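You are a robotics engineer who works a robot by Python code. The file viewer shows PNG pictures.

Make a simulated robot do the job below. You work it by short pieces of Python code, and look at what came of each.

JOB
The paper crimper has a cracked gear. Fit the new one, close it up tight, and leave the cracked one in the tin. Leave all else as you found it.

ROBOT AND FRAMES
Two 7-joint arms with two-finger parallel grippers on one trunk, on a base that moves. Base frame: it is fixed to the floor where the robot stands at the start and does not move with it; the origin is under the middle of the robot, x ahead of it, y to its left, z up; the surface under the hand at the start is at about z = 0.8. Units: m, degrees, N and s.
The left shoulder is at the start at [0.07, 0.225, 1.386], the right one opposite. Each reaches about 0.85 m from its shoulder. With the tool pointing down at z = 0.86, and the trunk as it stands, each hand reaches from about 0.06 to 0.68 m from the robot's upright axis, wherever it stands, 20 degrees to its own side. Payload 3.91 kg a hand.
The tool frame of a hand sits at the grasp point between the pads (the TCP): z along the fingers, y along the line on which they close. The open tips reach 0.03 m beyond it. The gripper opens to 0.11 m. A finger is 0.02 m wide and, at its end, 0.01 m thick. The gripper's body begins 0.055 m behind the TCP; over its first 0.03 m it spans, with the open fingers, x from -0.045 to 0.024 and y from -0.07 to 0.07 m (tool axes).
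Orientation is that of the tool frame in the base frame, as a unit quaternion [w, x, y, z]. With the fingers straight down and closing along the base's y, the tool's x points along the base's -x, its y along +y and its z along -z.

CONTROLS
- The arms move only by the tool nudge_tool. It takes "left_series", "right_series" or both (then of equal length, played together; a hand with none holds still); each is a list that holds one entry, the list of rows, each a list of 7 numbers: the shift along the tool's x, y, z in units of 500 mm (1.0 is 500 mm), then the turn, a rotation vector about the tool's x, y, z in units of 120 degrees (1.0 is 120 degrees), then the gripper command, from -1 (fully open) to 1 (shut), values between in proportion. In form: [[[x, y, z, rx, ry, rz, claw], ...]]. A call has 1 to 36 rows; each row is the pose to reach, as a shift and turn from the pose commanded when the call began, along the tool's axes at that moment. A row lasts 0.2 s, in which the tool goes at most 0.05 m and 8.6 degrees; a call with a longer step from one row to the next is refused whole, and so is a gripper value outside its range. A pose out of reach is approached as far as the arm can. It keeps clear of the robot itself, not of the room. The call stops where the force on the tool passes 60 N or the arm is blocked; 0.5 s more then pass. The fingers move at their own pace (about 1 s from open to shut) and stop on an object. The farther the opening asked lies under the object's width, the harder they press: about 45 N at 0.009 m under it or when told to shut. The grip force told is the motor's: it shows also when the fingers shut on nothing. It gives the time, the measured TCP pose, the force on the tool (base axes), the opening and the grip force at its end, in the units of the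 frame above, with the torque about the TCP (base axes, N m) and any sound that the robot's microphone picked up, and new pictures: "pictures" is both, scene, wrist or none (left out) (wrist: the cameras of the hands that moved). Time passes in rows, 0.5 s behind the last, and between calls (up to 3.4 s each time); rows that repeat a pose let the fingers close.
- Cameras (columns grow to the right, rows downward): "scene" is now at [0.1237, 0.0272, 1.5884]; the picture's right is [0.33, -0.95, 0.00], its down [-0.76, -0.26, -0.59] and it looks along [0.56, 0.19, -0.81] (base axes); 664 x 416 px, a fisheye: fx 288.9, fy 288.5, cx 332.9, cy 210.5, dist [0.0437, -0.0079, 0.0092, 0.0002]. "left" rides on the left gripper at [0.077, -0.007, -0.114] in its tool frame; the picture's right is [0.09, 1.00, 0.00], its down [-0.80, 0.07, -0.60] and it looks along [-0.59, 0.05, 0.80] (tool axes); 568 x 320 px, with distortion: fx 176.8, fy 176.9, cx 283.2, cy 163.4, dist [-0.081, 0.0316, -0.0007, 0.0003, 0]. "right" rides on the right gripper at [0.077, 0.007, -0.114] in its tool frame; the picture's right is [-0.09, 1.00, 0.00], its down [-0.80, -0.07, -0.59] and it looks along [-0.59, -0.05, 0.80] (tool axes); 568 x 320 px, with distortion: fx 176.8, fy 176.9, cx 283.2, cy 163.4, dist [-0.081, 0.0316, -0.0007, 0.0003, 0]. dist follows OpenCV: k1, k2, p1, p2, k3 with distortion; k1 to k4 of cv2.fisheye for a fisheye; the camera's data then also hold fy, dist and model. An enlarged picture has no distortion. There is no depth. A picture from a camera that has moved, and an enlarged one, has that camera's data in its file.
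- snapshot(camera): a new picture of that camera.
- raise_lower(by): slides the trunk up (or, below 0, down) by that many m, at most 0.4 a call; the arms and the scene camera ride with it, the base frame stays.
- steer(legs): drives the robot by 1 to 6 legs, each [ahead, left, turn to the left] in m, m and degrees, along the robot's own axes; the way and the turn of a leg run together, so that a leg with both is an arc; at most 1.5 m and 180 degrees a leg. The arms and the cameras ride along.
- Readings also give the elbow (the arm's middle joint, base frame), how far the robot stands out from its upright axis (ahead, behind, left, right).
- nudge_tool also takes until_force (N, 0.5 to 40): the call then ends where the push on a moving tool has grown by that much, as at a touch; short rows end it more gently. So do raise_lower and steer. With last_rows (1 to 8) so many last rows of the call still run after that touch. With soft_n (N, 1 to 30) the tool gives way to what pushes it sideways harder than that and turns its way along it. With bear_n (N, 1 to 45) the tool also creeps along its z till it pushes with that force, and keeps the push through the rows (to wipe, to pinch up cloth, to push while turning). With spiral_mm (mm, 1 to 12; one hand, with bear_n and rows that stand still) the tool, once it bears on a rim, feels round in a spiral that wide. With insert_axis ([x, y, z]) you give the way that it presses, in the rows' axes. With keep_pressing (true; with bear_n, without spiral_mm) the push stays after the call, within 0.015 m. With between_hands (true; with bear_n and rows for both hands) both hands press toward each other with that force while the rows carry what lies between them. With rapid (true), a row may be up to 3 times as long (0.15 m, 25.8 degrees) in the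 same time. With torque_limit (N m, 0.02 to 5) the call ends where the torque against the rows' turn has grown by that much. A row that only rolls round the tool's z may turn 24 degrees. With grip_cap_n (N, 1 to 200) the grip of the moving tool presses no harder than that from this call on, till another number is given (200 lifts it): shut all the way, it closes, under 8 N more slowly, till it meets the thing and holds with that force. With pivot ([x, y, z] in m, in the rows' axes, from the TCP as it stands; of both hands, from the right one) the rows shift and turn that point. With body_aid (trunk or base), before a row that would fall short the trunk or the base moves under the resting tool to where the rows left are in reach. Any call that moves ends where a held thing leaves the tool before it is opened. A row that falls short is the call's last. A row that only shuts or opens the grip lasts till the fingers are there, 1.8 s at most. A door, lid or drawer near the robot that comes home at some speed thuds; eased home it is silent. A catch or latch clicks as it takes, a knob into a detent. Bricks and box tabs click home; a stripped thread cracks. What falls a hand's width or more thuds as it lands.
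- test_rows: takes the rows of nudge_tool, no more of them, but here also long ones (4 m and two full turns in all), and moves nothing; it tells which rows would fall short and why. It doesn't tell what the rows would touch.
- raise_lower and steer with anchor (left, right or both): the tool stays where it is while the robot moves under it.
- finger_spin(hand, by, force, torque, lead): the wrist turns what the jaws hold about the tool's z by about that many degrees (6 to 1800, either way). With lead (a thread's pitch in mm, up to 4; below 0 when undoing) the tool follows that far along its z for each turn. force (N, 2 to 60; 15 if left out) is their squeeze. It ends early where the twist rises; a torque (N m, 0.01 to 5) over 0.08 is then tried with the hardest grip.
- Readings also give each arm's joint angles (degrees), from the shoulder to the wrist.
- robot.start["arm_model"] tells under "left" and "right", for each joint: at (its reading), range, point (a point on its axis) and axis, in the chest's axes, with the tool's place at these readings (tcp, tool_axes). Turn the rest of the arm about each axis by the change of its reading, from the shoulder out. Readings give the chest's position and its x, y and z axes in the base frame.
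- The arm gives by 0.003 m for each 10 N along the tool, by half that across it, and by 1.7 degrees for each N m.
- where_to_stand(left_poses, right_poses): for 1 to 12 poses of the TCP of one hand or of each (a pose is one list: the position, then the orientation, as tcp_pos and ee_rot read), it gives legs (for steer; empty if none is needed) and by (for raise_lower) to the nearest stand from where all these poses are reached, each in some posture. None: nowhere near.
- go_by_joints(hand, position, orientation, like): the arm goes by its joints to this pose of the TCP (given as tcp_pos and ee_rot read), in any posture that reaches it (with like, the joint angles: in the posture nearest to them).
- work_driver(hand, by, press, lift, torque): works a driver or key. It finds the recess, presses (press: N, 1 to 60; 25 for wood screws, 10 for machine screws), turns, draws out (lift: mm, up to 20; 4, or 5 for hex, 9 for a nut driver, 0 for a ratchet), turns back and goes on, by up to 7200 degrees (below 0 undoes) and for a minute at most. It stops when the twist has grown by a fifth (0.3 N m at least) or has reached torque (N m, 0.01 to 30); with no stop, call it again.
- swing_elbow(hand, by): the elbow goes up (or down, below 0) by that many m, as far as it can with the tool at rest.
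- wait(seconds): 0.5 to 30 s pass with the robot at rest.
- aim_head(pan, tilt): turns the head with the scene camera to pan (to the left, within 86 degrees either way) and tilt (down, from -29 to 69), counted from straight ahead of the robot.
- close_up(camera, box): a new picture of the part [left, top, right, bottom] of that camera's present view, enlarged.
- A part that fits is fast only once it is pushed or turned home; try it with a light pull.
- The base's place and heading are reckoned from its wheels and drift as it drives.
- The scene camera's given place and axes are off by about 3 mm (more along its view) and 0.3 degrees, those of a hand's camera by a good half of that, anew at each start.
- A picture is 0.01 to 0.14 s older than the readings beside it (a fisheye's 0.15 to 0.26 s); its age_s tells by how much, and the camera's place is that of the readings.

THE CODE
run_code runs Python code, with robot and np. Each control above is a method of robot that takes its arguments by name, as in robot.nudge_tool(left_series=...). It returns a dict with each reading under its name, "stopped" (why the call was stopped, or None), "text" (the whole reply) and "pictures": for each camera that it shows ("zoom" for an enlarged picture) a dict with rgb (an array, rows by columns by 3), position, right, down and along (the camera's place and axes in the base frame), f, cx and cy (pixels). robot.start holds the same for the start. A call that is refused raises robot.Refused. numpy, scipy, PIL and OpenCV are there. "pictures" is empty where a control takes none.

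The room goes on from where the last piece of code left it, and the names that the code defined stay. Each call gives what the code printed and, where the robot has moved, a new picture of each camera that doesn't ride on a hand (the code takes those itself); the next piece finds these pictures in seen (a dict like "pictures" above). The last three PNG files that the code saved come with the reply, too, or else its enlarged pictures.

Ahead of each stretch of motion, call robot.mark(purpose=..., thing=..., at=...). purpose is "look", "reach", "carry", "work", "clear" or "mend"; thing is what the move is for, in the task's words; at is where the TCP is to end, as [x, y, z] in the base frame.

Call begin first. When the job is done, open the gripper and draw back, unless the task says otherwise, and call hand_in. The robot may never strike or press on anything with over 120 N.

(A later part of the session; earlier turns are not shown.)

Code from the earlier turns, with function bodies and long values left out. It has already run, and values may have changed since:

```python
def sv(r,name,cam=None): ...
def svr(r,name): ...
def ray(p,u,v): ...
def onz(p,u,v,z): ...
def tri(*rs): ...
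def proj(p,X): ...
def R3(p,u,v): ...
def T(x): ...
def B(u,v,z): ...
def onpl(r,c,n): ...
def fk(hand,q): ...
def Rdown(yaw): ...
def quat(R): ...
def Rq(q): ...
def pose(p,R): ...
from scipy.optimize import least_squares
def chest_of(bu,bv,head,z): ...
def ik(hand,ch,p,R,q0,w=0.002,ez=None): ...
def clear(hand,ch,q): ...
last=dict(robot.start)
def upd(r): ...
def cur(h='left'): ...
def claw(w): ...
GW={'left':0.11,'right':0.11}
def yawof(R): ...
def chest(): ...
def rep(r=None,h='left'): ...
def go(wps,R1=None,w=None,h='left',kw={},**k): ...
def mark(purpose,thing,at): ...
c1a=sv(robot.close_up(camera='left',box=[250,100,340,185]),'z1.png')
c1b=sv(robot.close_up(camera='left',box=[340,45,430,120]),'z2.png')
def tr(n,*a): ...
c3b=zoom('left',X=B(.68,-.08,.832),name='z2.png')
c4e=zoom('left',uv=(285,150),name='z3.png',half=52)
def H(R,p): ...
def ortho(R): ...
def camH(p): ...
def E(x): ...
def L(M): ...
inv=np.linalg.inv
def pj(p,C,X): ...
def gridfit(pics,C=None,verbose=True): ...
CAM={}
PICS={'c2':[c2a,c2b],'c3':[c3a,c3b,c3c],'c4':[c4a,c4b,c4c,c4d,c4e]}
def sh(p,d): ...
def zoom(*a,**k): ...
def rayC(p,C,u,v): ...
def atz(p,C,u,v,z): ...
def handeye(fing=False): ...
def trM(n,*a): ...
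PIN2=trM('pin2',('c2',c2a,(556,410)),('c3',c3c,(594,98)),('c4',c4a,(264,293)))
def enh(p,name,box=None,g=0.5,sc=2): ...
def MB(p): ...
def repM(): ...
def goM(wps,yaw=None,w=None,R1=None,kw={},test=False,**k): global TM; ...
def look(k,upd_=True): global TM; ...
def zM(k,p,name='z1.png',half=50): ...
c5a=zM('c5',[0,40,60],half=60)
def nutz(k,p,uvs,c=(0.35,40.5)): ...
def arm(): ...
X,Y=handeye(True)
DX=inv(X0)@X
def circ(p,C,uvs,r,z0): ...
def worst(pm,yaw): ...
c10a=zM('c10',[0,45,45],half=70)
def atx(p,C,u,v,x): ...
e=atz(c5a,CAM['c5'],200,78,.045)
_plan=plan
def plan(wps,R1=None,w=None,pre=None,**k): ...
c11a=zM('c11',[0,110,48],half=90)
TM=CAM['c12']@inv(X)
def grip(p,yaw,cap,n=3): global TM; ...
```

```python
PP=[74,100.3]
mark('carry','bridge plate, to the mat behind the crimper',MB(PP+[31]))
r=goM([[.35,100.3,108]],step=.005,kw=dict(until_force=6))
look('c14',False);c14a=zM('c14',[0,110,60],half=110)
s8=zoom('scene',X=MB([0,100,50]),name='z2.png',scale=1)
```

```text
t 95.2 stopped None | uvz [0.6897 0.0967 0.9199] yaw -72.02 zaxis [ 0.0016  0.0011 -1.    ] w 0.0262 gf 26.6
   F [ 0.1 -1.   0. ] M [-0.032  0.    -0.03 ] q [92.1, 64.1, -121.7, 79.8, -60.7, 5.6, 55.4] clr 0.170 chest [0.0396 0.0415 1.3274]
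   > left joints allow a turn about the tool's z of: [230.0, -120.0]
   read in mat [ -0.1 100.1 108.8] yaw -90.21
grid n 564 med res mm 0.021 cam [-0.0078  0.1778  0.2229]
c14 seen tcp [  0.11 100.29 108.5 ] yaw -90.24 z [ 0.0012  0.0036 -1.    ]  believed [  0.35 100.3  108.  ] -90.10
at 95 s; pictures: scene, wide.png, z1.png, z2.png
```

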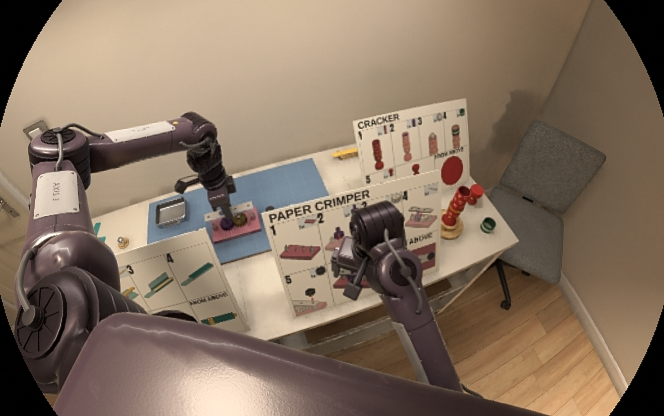

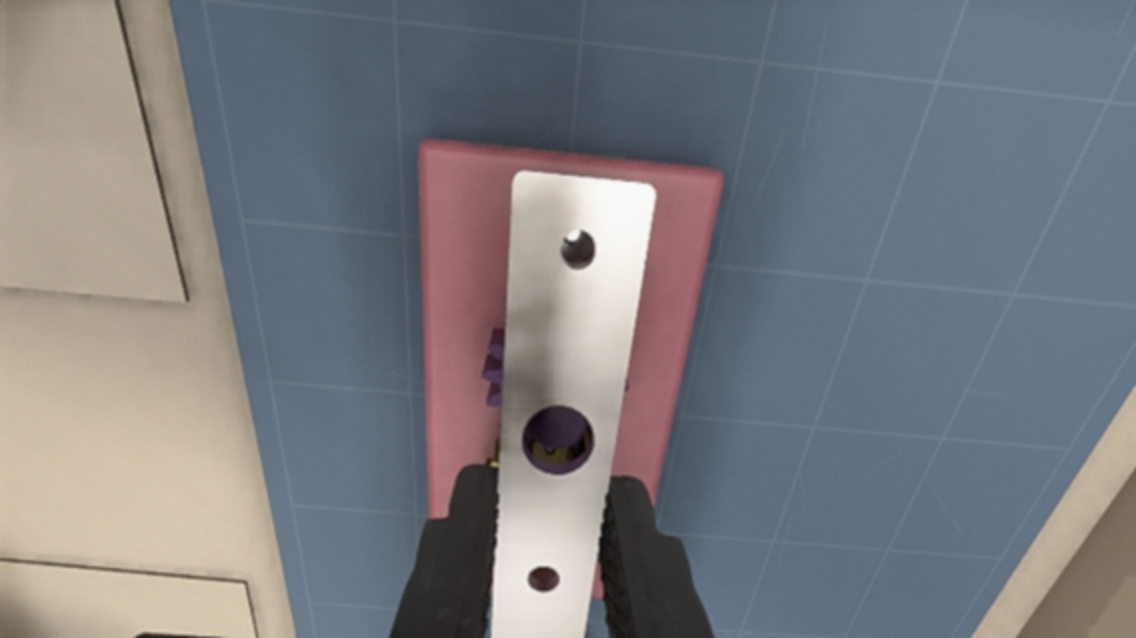

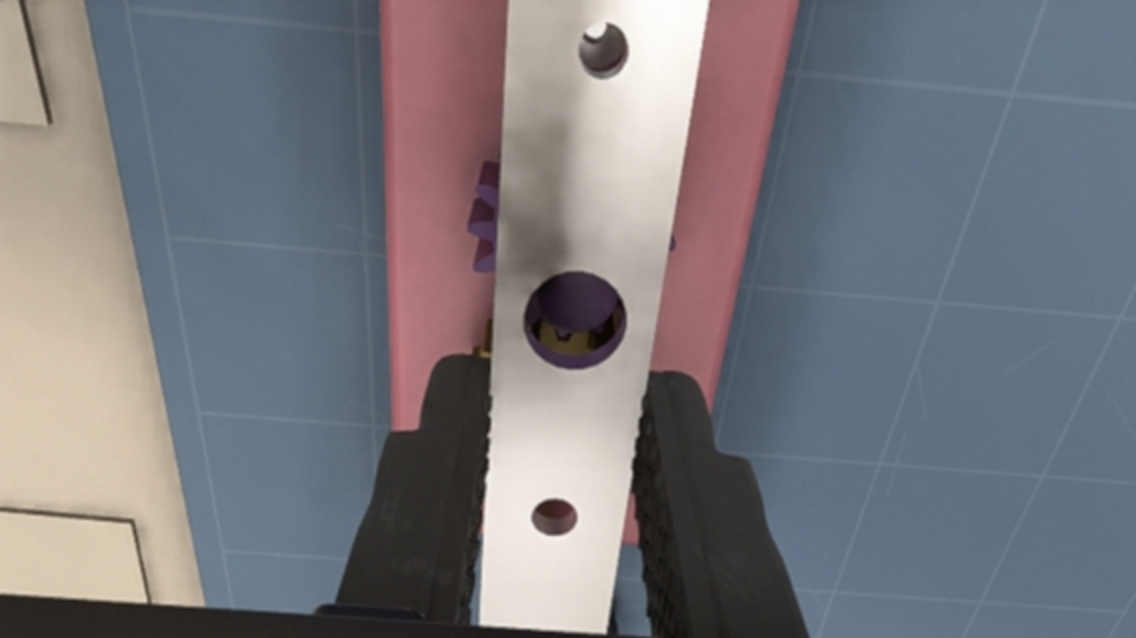

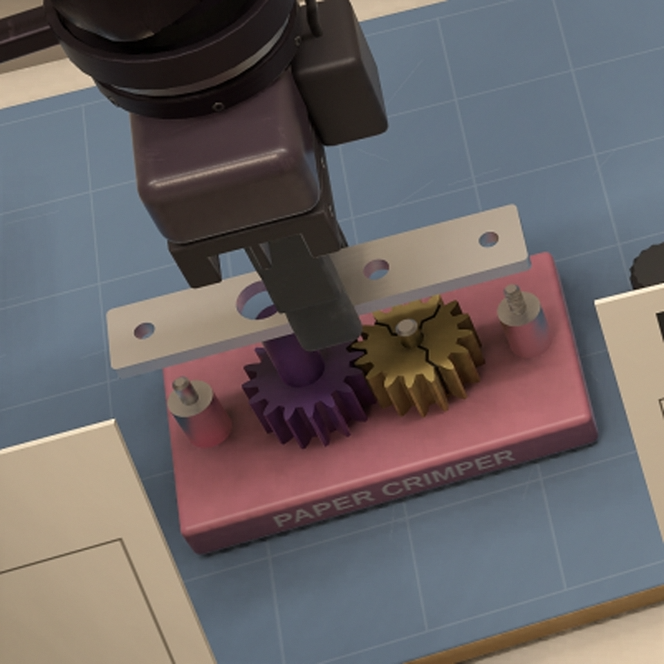

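```python
print('finger outline',[ (atx(c4e,X,*uv,.0102)*1000).round(1) for uv in [(992,150),(1036,282),(1110,303),(165,75),(118,215),(45,222),(0,320)]])
PP=[81,100.3]
rows=goM([[81,100.3,110],[81,100.3,35]],test=True,rnd=.03,step=.025)
if robot.test_rows(left_series=[rows])['text'].startswith('every'):
    mark('carry','bridge plate, to the mat behind the crimper',MB(PP+[31]))
    r=goM([[81,100.3,110],[81,100.3,35]],rnd=.03,step=.025)
    r=goM([[81,100.3,28]],step=.002,kw=dict(until_force=2.5));arm()
    look('c15');c15a=zM('c15',[0,100,38],half=85);c15b=zM('c15',[81,120,6],half=100,name='z2.png')
```

```text
finger outline [array([10.2, 33.1, 24.4]), array([10.2, 32.5,  3.8]), array([10.2, 37.4,  1.7]), array([ 10.2, -33.1,  25.5]), array([ 10.2, -32.6,   3. ]), array([ 10.2, -37.3,   1.3]), array([ 10.2, -37.4, -11.4])]
8 every row is in reach
t 97.3 stopped None | uvz [0.7716 0.0967 0.846 ] yaw -71.93 zaxis [ 0.0056 -0.001  -1.    ] w 0.0262 gf 26.2
   F [-0.  -0.4  0. ] M [-0.019 -0.025  0.04 ] q [75.5, 43.6, -121.5, 39.6, -52.4, 22.5, 45.4] clr 0.163 chest [0.0404 0.0412 1.3252]
   > left joints allow a turn about the tool's z of: [230.0, -160.0]
   read in mat [ 81.8 101.2  35. ] yaw -90.12
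t 98.7 stopped stopped in row 4 (left hand): the force on the tool changed by as much as was asked; the commanded pose now lies on the row's line, as far along as the tool got | uvz [0.7711 0.0957 0.8422] yaw -71.93 zaxis [ 0.0061  0.0018 -1.    ] w 0.0262 gf 26.3
   F [-0.4  0.1  0. ] M [-0.032  0.    -0.01 ] q [74.9, 43.0, -121.6, 38.5, -52.1, 23.0, 45.4] clr 0.160 chest [0.0404 0.0412 1.3252]
   > left joints allow a turn about the tool's z of: [230.0, -160.0]
   > stopped in row 4 (left hand): the force on the tool changed by as much as was asked; the commanded pose now lies on the row's line, as far along as the tool got
   read in mat [ 81.3 100.2  31.2] yaw -90.12
elbow [0.5241 0.1781 1.2567] arm-card 0.16
grid n 223 med res mm 0.020 cam [0.0731 0.1784 0.1457]
c15 seen tcp [ 81.5  100.5   31.61] yaw -90.21 z [ 0.005   0.0001 -1.    ]  believed [ 81.  100.3  28. ] -90.10
at 99 s; pictures: scene, wide.png, z1.png, z2.png
```

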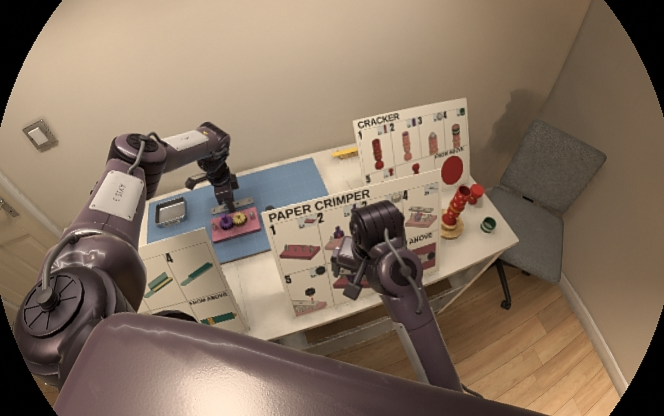

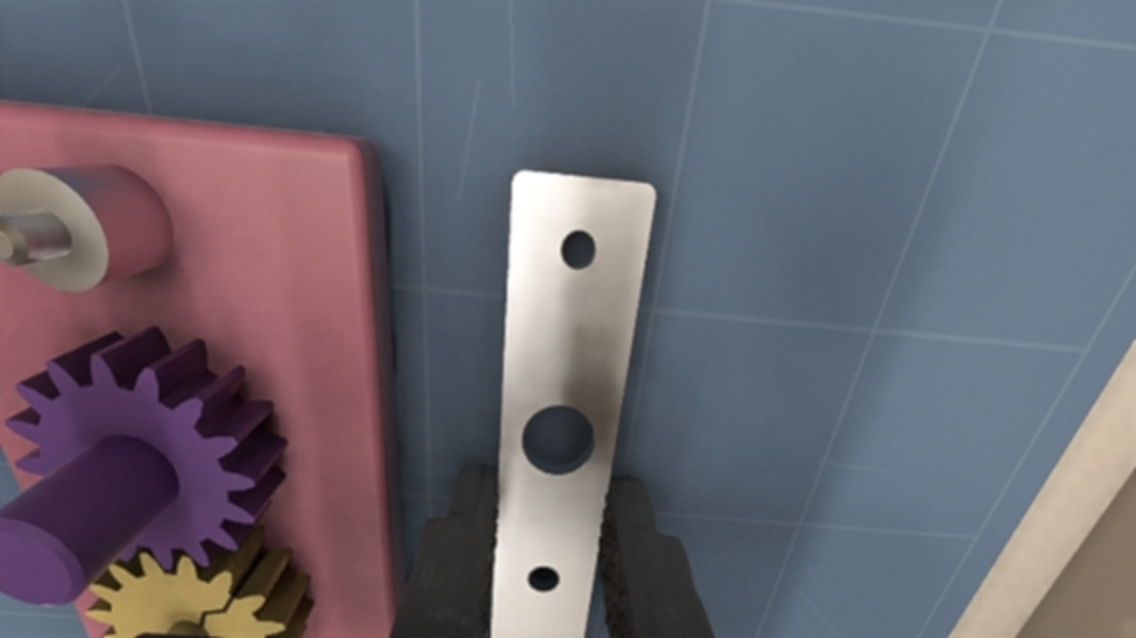

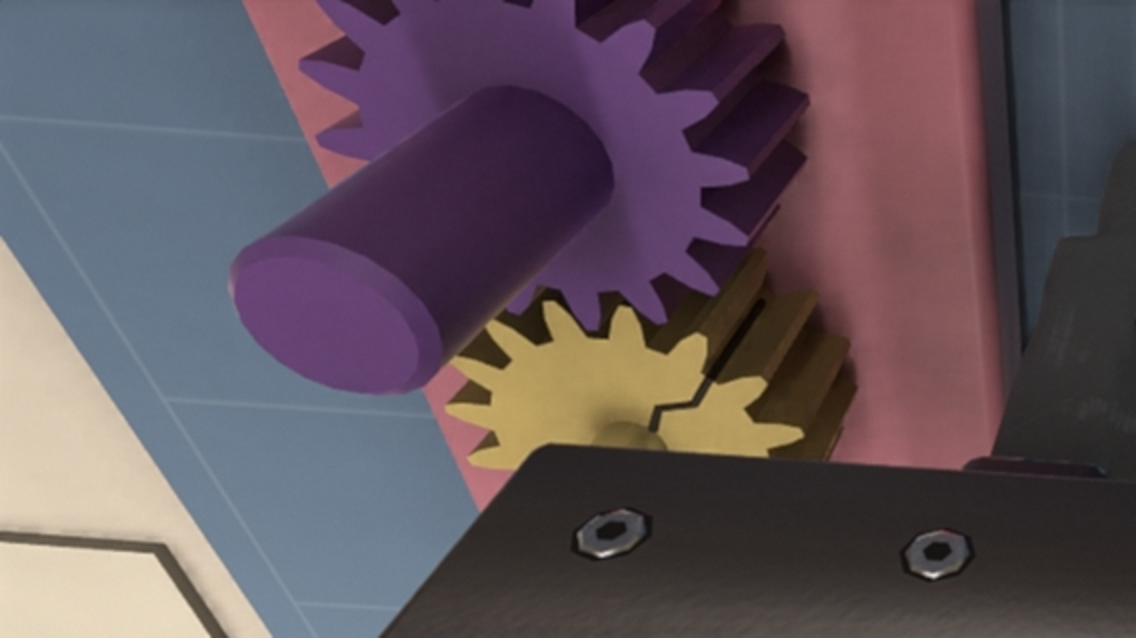

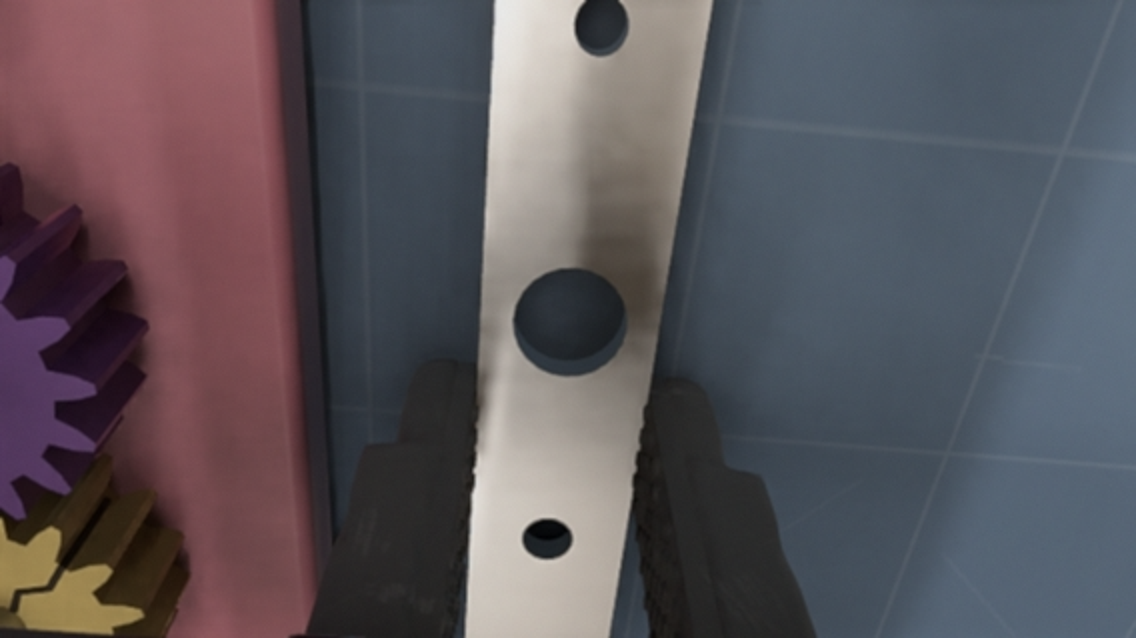

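```python
mark('reach','cracked gear',MB([.35,80.45,52]))
GW['left']=.038
r=goM([[81.5,100,100],[.35,80.45,104],[.35,80.45,74]],yaw=-90,w=.058,pre=.038,wspan=.2,rnd=.025,step=.03);arm()
look('c16');c16a=zM('c16',[0,100,38],half=85);c16b=zM('c16',[81,100,6],half=125,name='z2.png')
```

```text
t 101.4 stopped None | uvz [0.6897 0.0773 0.883 ] yaw -71.61 zaxis [-0.0044 -0.0007 -1.    ] w 0.0581 gf 0.1
   F [-0.3  0.  -0.4] M [ 0.013  0.006 -0.01 ] q [85.2, 59.2, -118.6, 74.7, -57.6, 5.7, 56.8] clr 0.175 chest [0.0421 0.0409 1.3247]
   > left joints allow a turn about the tool's z of: [240.0, -120.0]
   read in mat [ 0.2 80.6 71.9] yaw -89.80
elbow [0.5223 0.2584 1.3013] arm-card 0.175
grid n 345 med res mm 0.024 cam [-0.0077  0.1579  0.1882]
c16 seen tcp [ 0.41 80.31 73.9 ] yaw -89.74 z [-0.0029  0.002  -1.    ]  believed [ 0.35 80.45 74.  ] -90.00
at 101 s; pictures: scene, wide.png, z1.png, z2.png
```

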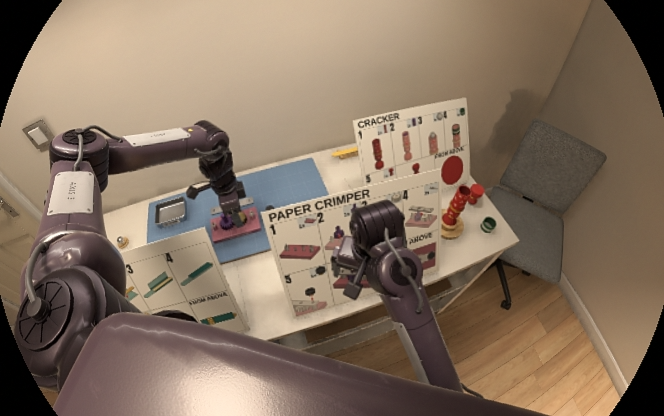

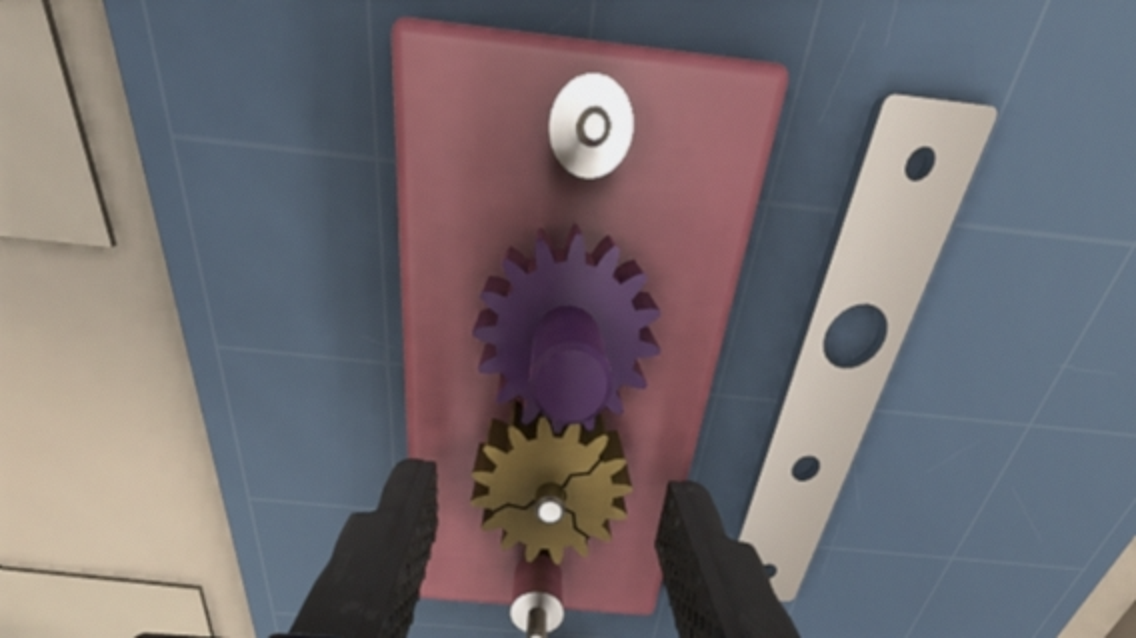

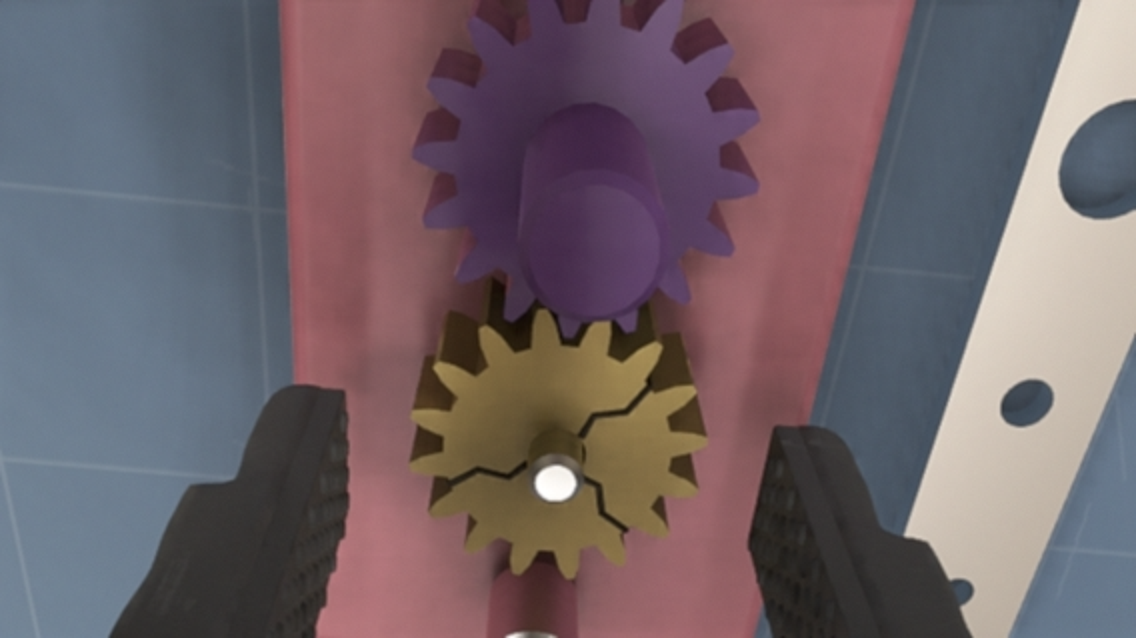

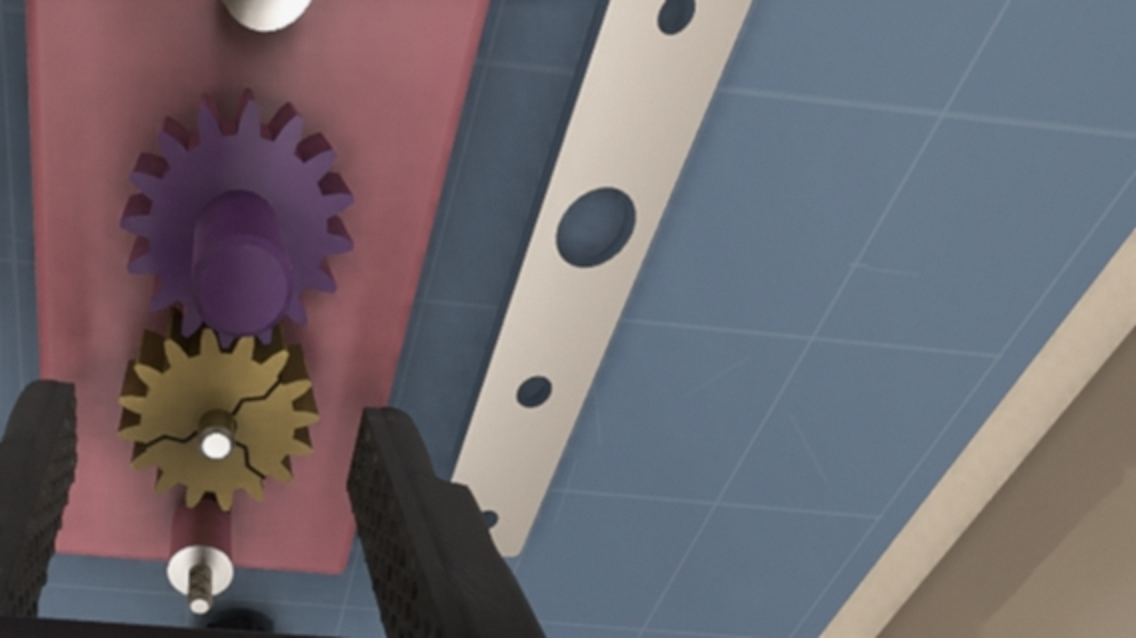

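```python
print('pins',atz(c16a,CAM['c16'],555.5,483,.047)*1000,atz(PICS['c16'][0],CAM['c16'],595,126,.050)*1000)
rows=plan([np.array([.35,80.45,52.5])/1000],Rdown(-90),None,start=(TM[:3,3],TM[:3,:3]),step=.012)
rows+=[rows[-1][:6]+[1.0]]*3
r=upd(robot.nudge_tool(left_series=[rows],grip_cap_n=18));GW['left']=0.;TM=H(Rdown(-90),np.array([.35,80.45,52.5])/1000);rep(r)
look('c17',False);c17a=zM('c17',[0,90,38],half=70,name='z2.png')
if 0.040<last['left_grip_width']<0.047:
    mark('carry','cracked gear, to the tin',MB([120,305,37]))
    r=goM([[.35,80.45,90]],step=.005,kw=dict(until_force=6))
    look('c18',False);c18a=zM('c18',[0,105,45],half=100)
# tin from the earlier picture
for p in (c1a,c1b): p['cx']-=.5;p['cy']-=.5
C=inv(Y)@camH(c1a)@DX
C[:3,3]+=PIN2-atz(c1a,C,265.5,185,PIN2[2])
C1=gridfit([c1a,c1b],C)
for z in (.024,.028): print(z,[(atz(c1b,C1,*uv,z)*1000).round(0) for uv in [(300,21),(424,103),(268,297),(154,228)]])
print('foot',[(atz(c1b,C1,*uv,0)*1000).round(0) for uv in [(262,35),(147,207)]])
```

```text
pins [ 0.4644 80.523  47.    ] [  0.5273 160.5565  50.    ]
t 103.8 stopped None | uvz [0.6904 0.0765 0.8643] yaw -72.02 zaxis [ 0.0061  0.0018 -1.    ] w 0.0424 gf 15.7
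   F [-0.5  1.3  0.2] M [0.045 0.038 0.   ] q [82.0, 57.7, -118.5, 72.5, -54.7, 5.5, 56.2] clr 0.161 chest [0.0417 0.0413 1.3248]
   > left_mean force: [-0.96, 0.67, 1.12]
   > right_mean force: [-0.11, -0.1, 0.04]
   > left joints allow a turn about the tool's z of: [240.0, -130.0]
grid n 278 med res mm 0.024 cam [-0.0081  0.1585  0.1675]
c17 seen tcp [ 0.36 80.73 53.3 ] yaw -90.24 z [ 0.0055  0.0013 -1.    ]  believed [ 0.35 80.45 52.5 ] -90.00
t 106.2 stopped None | uvz [0.6884 0.0754 0.9018] yaw -72.18 zaxis [ 0.0067 -0.0026 -1.    ] w 0.0424 gf 15.7
   F [ 0.  -0.9 -0.5] M [ 0.009 -0.003 -0.03 ] q [86.7, 61.2, -116.9, 77.3, -60.1, 4.2, 56.2] clr 0.176 chest [0.042  0.0412 1.3248]
   > left joints allow a turn about the tool's z of: [240.0, -120.0]
   read in mat [-1.1 78.8 90.7] yaw -90.37
grid n 435 med res mm 0.027 cam [-0.0088  0.1584  0.2051]
c18 seen tcp [-0.22 80.44 91.03] yaw -90.24 z [ 0.0067 -0.0005 -1.    ]  believed [ 0.35 80.45 90.  ] -90.00
grid n 533 med res mm 0.023 cam [-0.1192  0.2912  0.434 ]
0.024 [array([ 79., 365.,  24.]), array([163., 366.,  24.]), array([167., 254.,  24.]), array([ 79., 257.,  24.])]
0.028 [array([ 77., 364.,  28.]), array([161., 366.,  28.]), array([164., 254.,  28.]), array([ 77., 257.,  28.])]
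foot [array([ 77., 356.,   0.]), array([ 79., 263.,   0.])]
at 106 s; pictures: scene, z2.png, wide.png, z1.png
```

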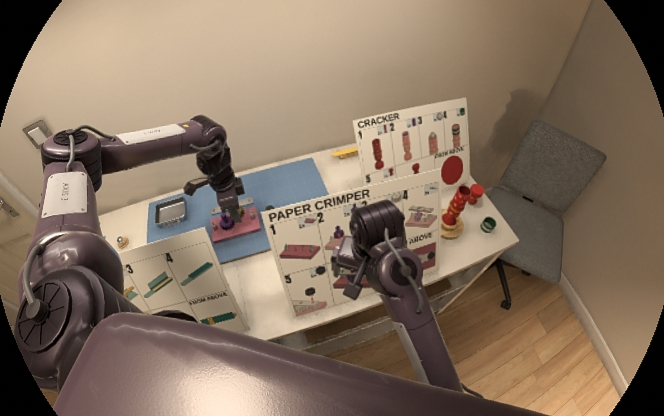

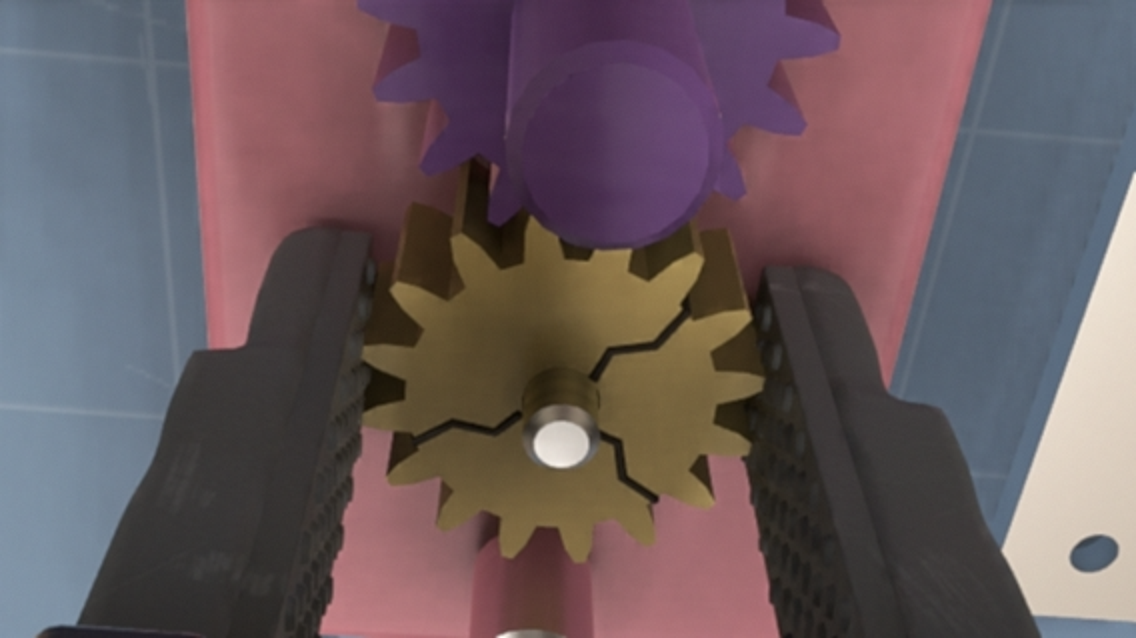

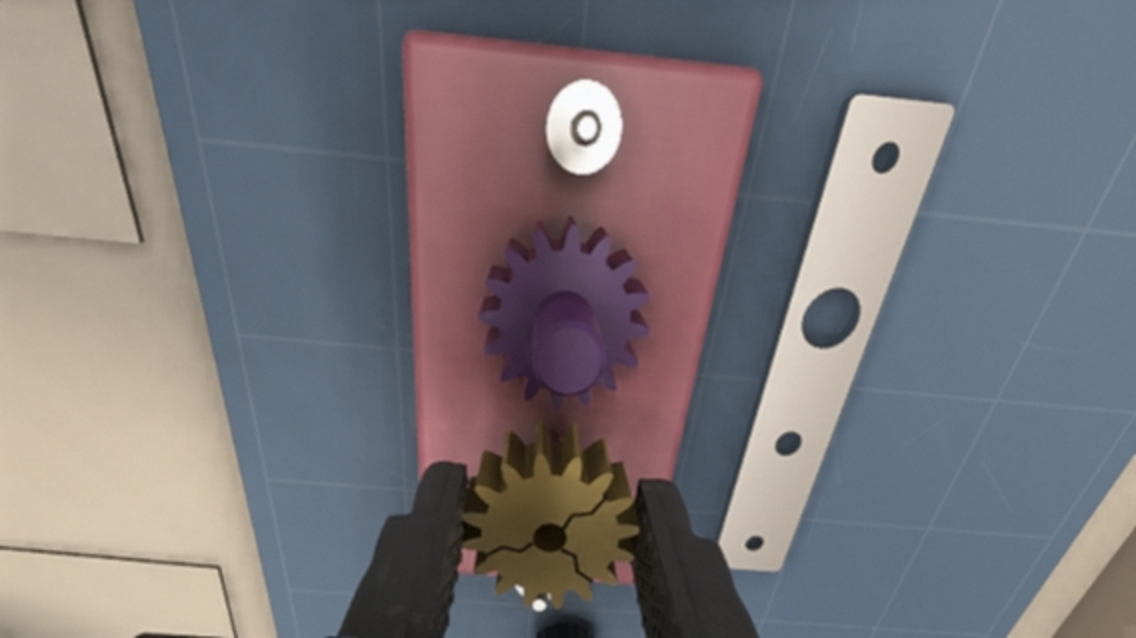

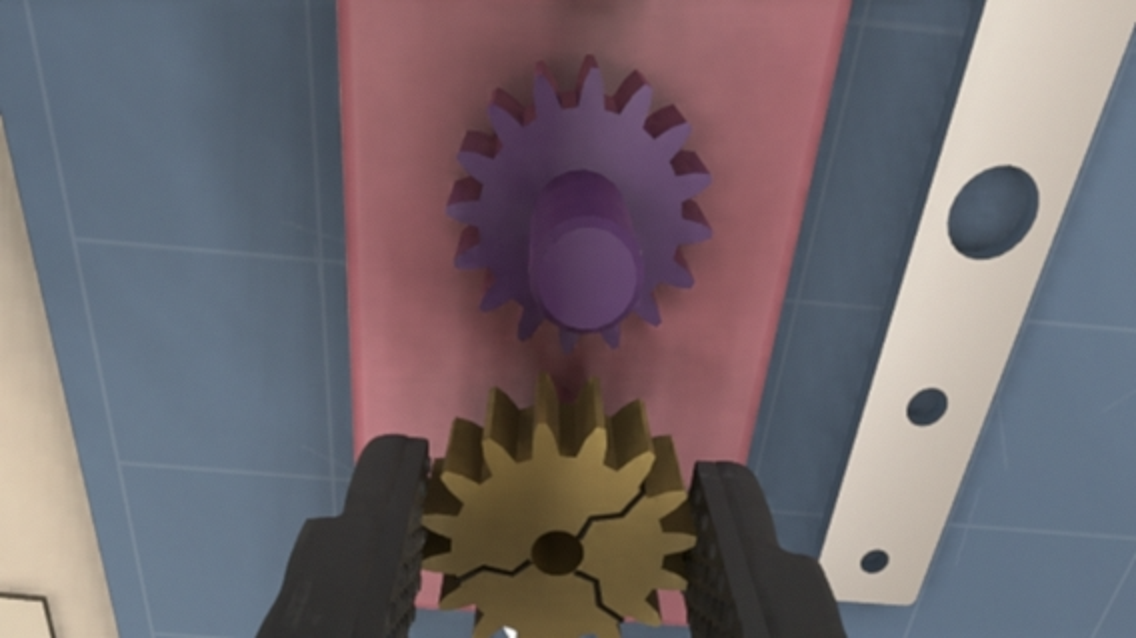

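```python
for x,y in ((120,295),(120,305)):
    rows=goM([[.35,80.45,118],[x,y,110],[x,y,36]],test=True,rnd=.03,step=.04)
q=np.array(last['left_joint angles'])
for t in np.linspace(0,1,6)[1:]:
    q,e=ik('left',chest(),MB([120*t,80+215*t,110]),Y[:3,:3]@Rdown(-90),q)
for z in (110,80,60,45,36):
    q,e=ik('left',chest(),MB([120,295,z]),Y[:3,:3]@Rdown(-90),q);cl,W=clear('left',chest(),q);print(z,q.round(0),round(e,2),round(cl,3),W[1])
```

```text
10 every row is in reach
11 every row is in reach
110 [  79.   53. -135.   23.  -53.   44.   27.] 0.0 0.194 [0.5241 0.2325 1.2729]
80 [  72.   50. -139.   19.  -44.   49.   35.] 0.0 0.168 [0.5207 0.2235 1.2494]
60 [  68.   48. -141.   16.  -36.   53.   43.] 0.0 0.149 [0.5162 0.2189 1.2316]
45 [  64.   47. -144.   13.  -27.   55.   51.] 0.0 0.132 [0.511  0.2169 1.2163]
36 [  60.   46. -146.   10.  -21.   58.   57.] 0.0 0.117 [0.5053 0.2158 1.2024]
at 106 s; pictures: scene
```

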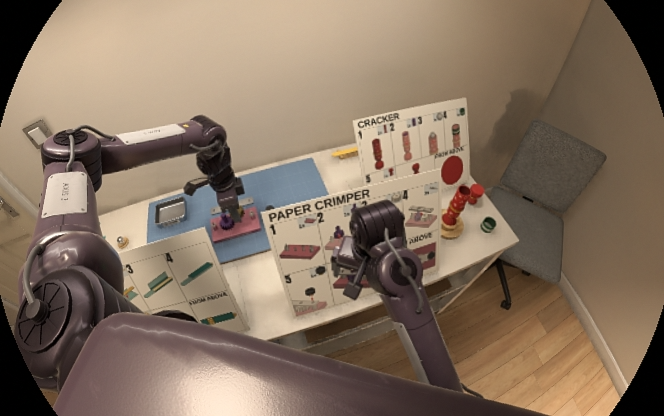

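```python
mark('carry','cracked gear, to the tin',MB([120,300,37]))
r=goM([[.35,80.45,120],[120,300,112],[120,300,72]],rnd=.025,step=.04);arm()
look('c19');c19a=zM('c19',[120,310,25],half=120)
```

```text
t 109.4 stopped None | uvz [0.8138 0.2925 0.8819] yaw -71.77 zaxis [ 0.0044  0.0007 -1.    ] w 0.0424 gf 15.6
   F [-0.8  0.1 -0.8] M [-0.013 -0.006  0.   ] q [68.9, 49.2, -133.6, 15.3, -46.7, 48.2, 31.1] clr 0.159 chest [0.0413 0.0411 1.3268]
   > left joints allow a turn about the tool's z of: [210.0, -140.0]
   read in mat [121.2 297.6  70.9] yaw -89.96
elbow [0.5158 0.2218 1.241 ] arm-card 0.159
grid n 372 med res mm 0.020 cam [0.1113 0.3757 0.186 ]
c19 seen tcp [119.91 298.02  71.81] yaw -89.98 z [ 0.0041  0.0016 -1.    ]  believed [120. 300.  72.] -90.00
at 109 s; pictures: scene, wide.png, z1.png
```

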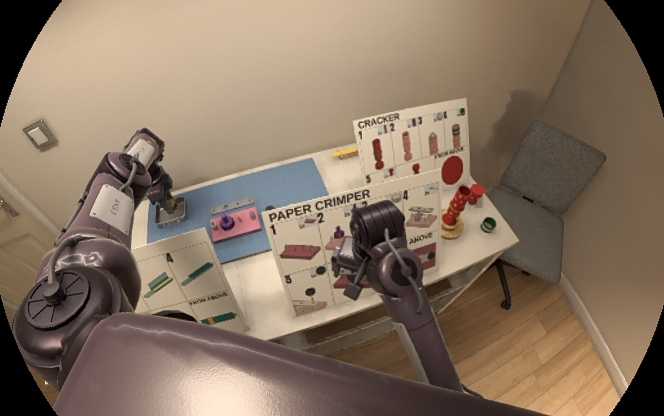

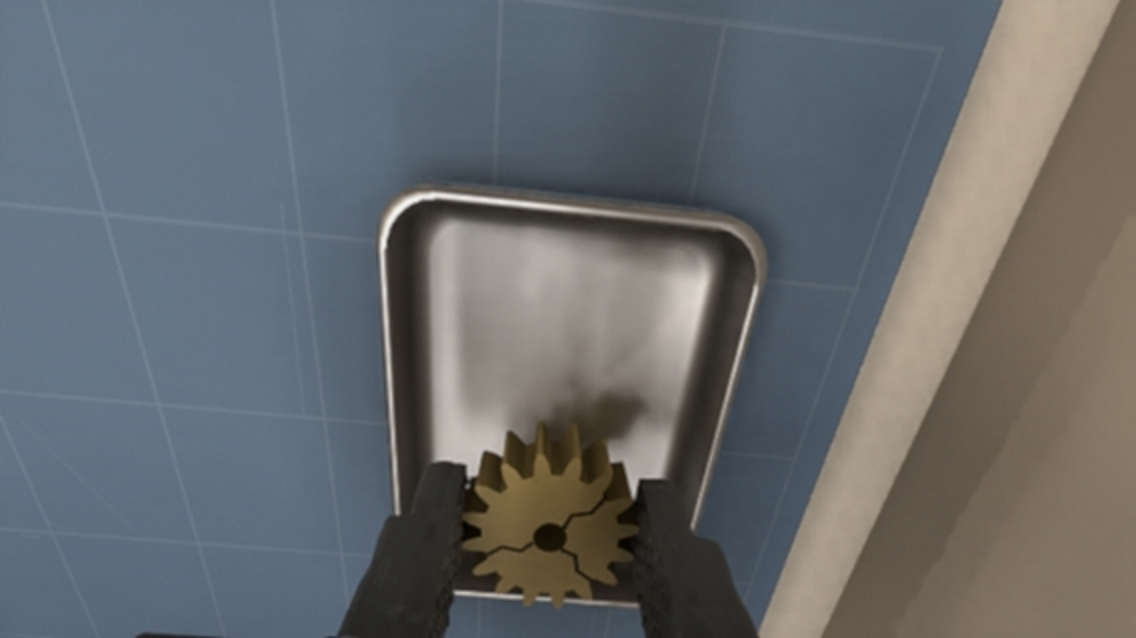

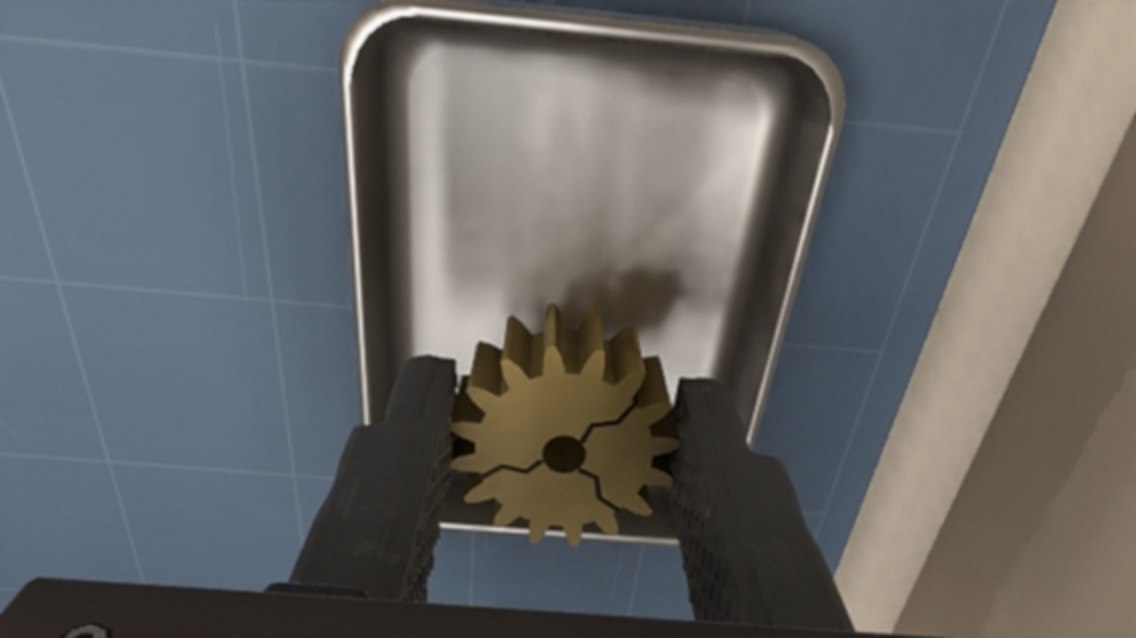

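```python
print([(atz(c19a,CAM['c19'],*uv,.025)*1000).round(1) for uv in [(366,320),(770,320),(480,522),(600,28)]])
r=goM([[121,299,44]],step=.012);arm()
r=goM([[121,299,34]],step=.0025,kw=dict(until_force=2.5));arm()
look('c20');c20a=zM('c20',[120,310,15],half=120)
```

```text
[array([ 77.5, 307.5,  25. ]), array([162.3, 315.1,  25. ]), array([103.2, 256.9,  25. ]), array([120.2, 363.9,  25. ])]
t 110.7 stopped None | uvz [0.8139 0.2955 0.8551] yaw -71.77 zaxis [ 0.0044  0.0007 -1.    ] w 0.0424 gf 15.6
   F [-0.5 -0.   0.1] M [ 0.006 -0.013  0.03 ] q [63.0, 47.0, -141.2, 12.0, -30.9, 54.6, 46.3] clr 0.131 chest [0.0413 0.041  1.3263]
   > left joints allow a turn about the tool's z of: [220.0, -120.0]
   read in mat [121.3 300.7  44.1] yaw -89.96
elbow [0.5096 0.2166 1.2148] arm-card 0.131
t 112.2 stopped stopped in row 5 (left hand): the force on the tool changed by as much as was asked; the commanded pose now lies on the row's line, as far along as the tool got | uvz [0.8137 0.2954 0.8504] yaw -71.77 zaxis [ 0.0044  0.0007 -1.    ] w 0.0424 gf 15.9
   F [ 0.3 -0.7  0.4] M [-0.013 -0.006  0.   ] q [63.5, 47.6, -143.9, 14.0, -26.4, 54.5, 50.9] clr 0.131 chest [0.0413 0.041  1.3263]
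   > left joints allow a turn about the tool's z of: [220.0, -120.0]
   > stopped in row 5 (left hand): the force on the tool changed by as much as was asked; the commanded pose now lies on the row's line, as far along as the tool got
   read in mat [121.1 300.5  39.4] yaw -89.96
elbow [0.5074 0.2221 1.2178] arm-card 0.131
grid n 293 med res mm 0.019 cam [0.1121 0.378  0.1535]
c20 seen tcp [120.63 300.21  39.38] yaw -89.98 z [ 0.0033  0.0004 -1.    ]  believed [121. 299.  34.] -89.98
at 112 s; pictures: scene, wide.png, z1.png
```

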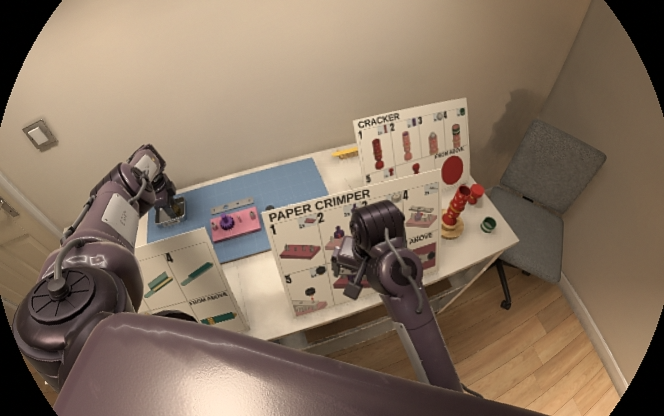

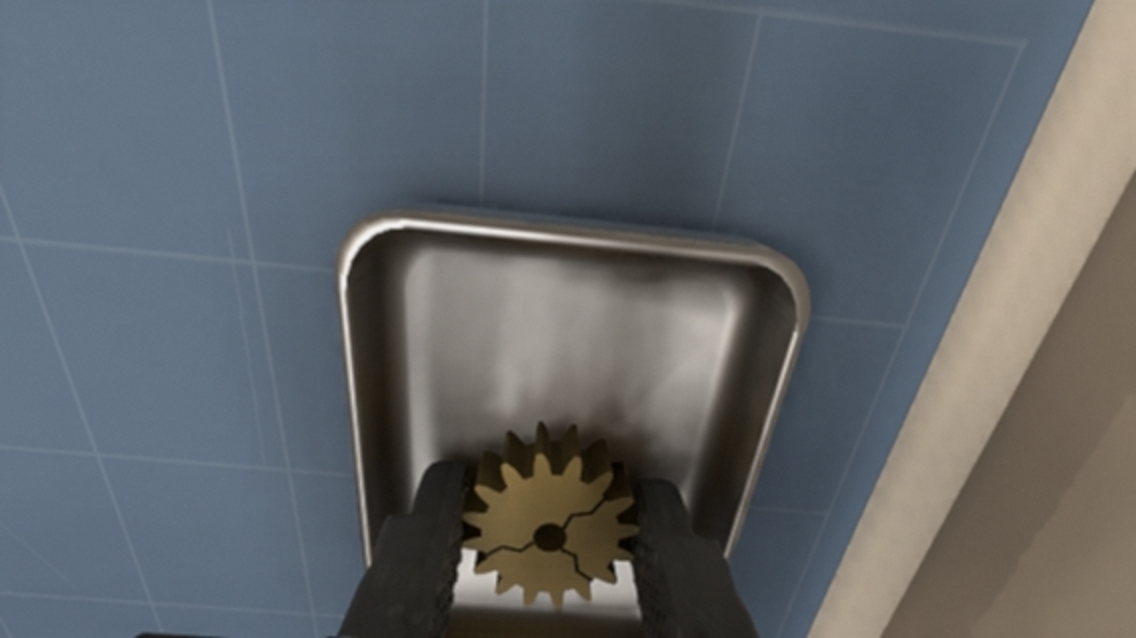

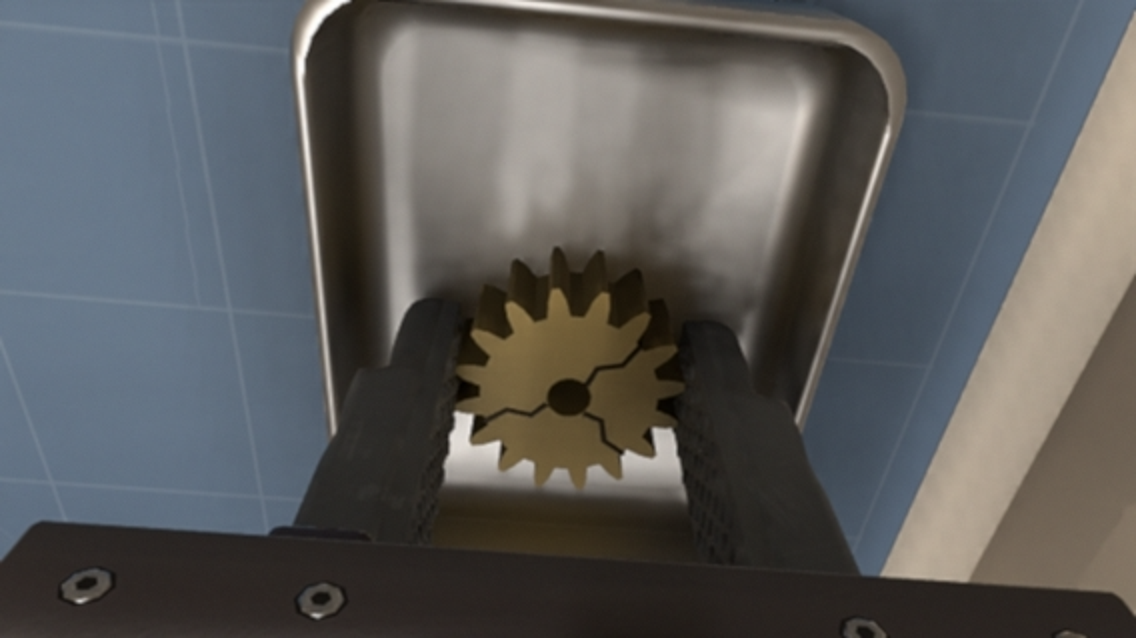

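```python
def gearfit(p,C,uvs,z):
    P=np.array([atz(p,C,*uv,z/1000)[:2] for uv in uvs])*1000
    s=least_squares(lambda x:np.linalg.norm(P-x[:2],axis=1)-x[2],np.r_[P.mean(0),22.5]);c=s.x[:2]
    a=np.arctan2(P[:,1]-c[1],P[:,0]-c[0]);m=np.exp(16j*a).mean()
    return c,s.x[2],np.degrees(np.angle(m))/16,abs(m)
gf=gearfit(c3b,CAM['c3'],[(582,223),(627,235),(663,260),(685,295),(689,337),(676,374),(649,403),(610,421),(566,425),(523,414),(487,390),(464,356),(458,317),(469,278),(496,247),(536,227)],20);print('new',gf)
pf=gearfit(c18a,CAM['c18'],[(594,69),(647,86),(687,126),(709,178),(710,234),(692,286),(658,323),(615,346),(567,351),(521,338),(482,308),(455,263),(447,210),(458,156),(493,107),(540,76)],38.5);print('purple',pf)
gy=gf[2]+11.25-90
if abs(gy-22.5+90)<abs(gy+90): gy-=22.5
print('yaw',gy)
mark('clear','cracked gear, left in the tin',MB([120,300,80]))
r=upd(robot.nudge_tool(left_series=[[[0,0,0,0,0,0,claw(.051)]]]));GW['left']=.051;rep(r)
mark('reach','new gear',MB([-9.5,-79.6,35]))
r=goM([[120,300,112],[-9.5,-79.6,116],[-9.5,-79.6,60]],yaw=gy,w=.058,wspan=.2,rnd=.035,step=.045,rspan=(.15,.85));arm()
look('c21');c21a=zM('c21',[-9.5,-79.6,20],half=60)
s8=zoom('scene',X=MB([60,200,20]),name='z2.png',scale=1,half=60)
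```

```text
new (array([ -9.4715, -79.7449]), np.float64(22.226686924331794), np.float64(0.1742391846803317), np.float64(0.9905990953433248))
purple (array([  0.3817, 120.5892]), np.float64(21.682905616405947), np.float64(-0.014068444406306146), np.float64(0.9945003216023222))
yaw -101.07576081531967
t 113.1 stopped None | uvz [0.8138 0.2948 0.8506] yaw -71.77 zaxis [ 0.0028 -0.0005 -1.    ] w 0.0514 gf 0.0
   F [ 0.5  0.5 -0.4] M [ 0.041 -0.004 -0.01 ] q [63.3, 47.4, -144.0, 13.7, -26.2, 54.8, 51.2] clr 0.130 chest [0.0413 0.041  1.3263]
   > left_mean force: [0.11, 0.23, 0.26]
   > right_mean force: [-0.11, 0.11, 0.06]
   > left joints allow a turn about the tool's z of: [220.0, -120.0]
t 116.3 stopped None | uvz [ 0.6755 -0.0823  0.8729] yaw -83.10 zaxis [-0.0035 -0.002  -1.    ] w 0.0573 gf 0.0
   F [ 0.2  0.3 -1.2] M [ 0.006 -0.013 -0.03 ] q [79.6, 33.9, -112.7, 56.4, -61.1, 8.0, 53.7] clr 0.159 chest [0.0422 0.0403 1.3271]
   > left joints allow a turn about the tool's z of: [240.0, -140.0]
   read in mat [-11.7 -79.1  61.8] yaw -101.30
elbow [0.5227 0.1259 1.27  ] arm-card 0.159
grid n 461 med res mm 0.021 cam [-0.0036 -0.0012  0.1761]
c21 seen tcp [-11.36 -79.31  62.07] yaw -101.32 z [-0.0039 -0.0013 -1.    ]  believed [ -9.5 -79.6  60. ] -101.08
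at 116 s; pictures: scene, wide.png, z1.png, z2.png
```

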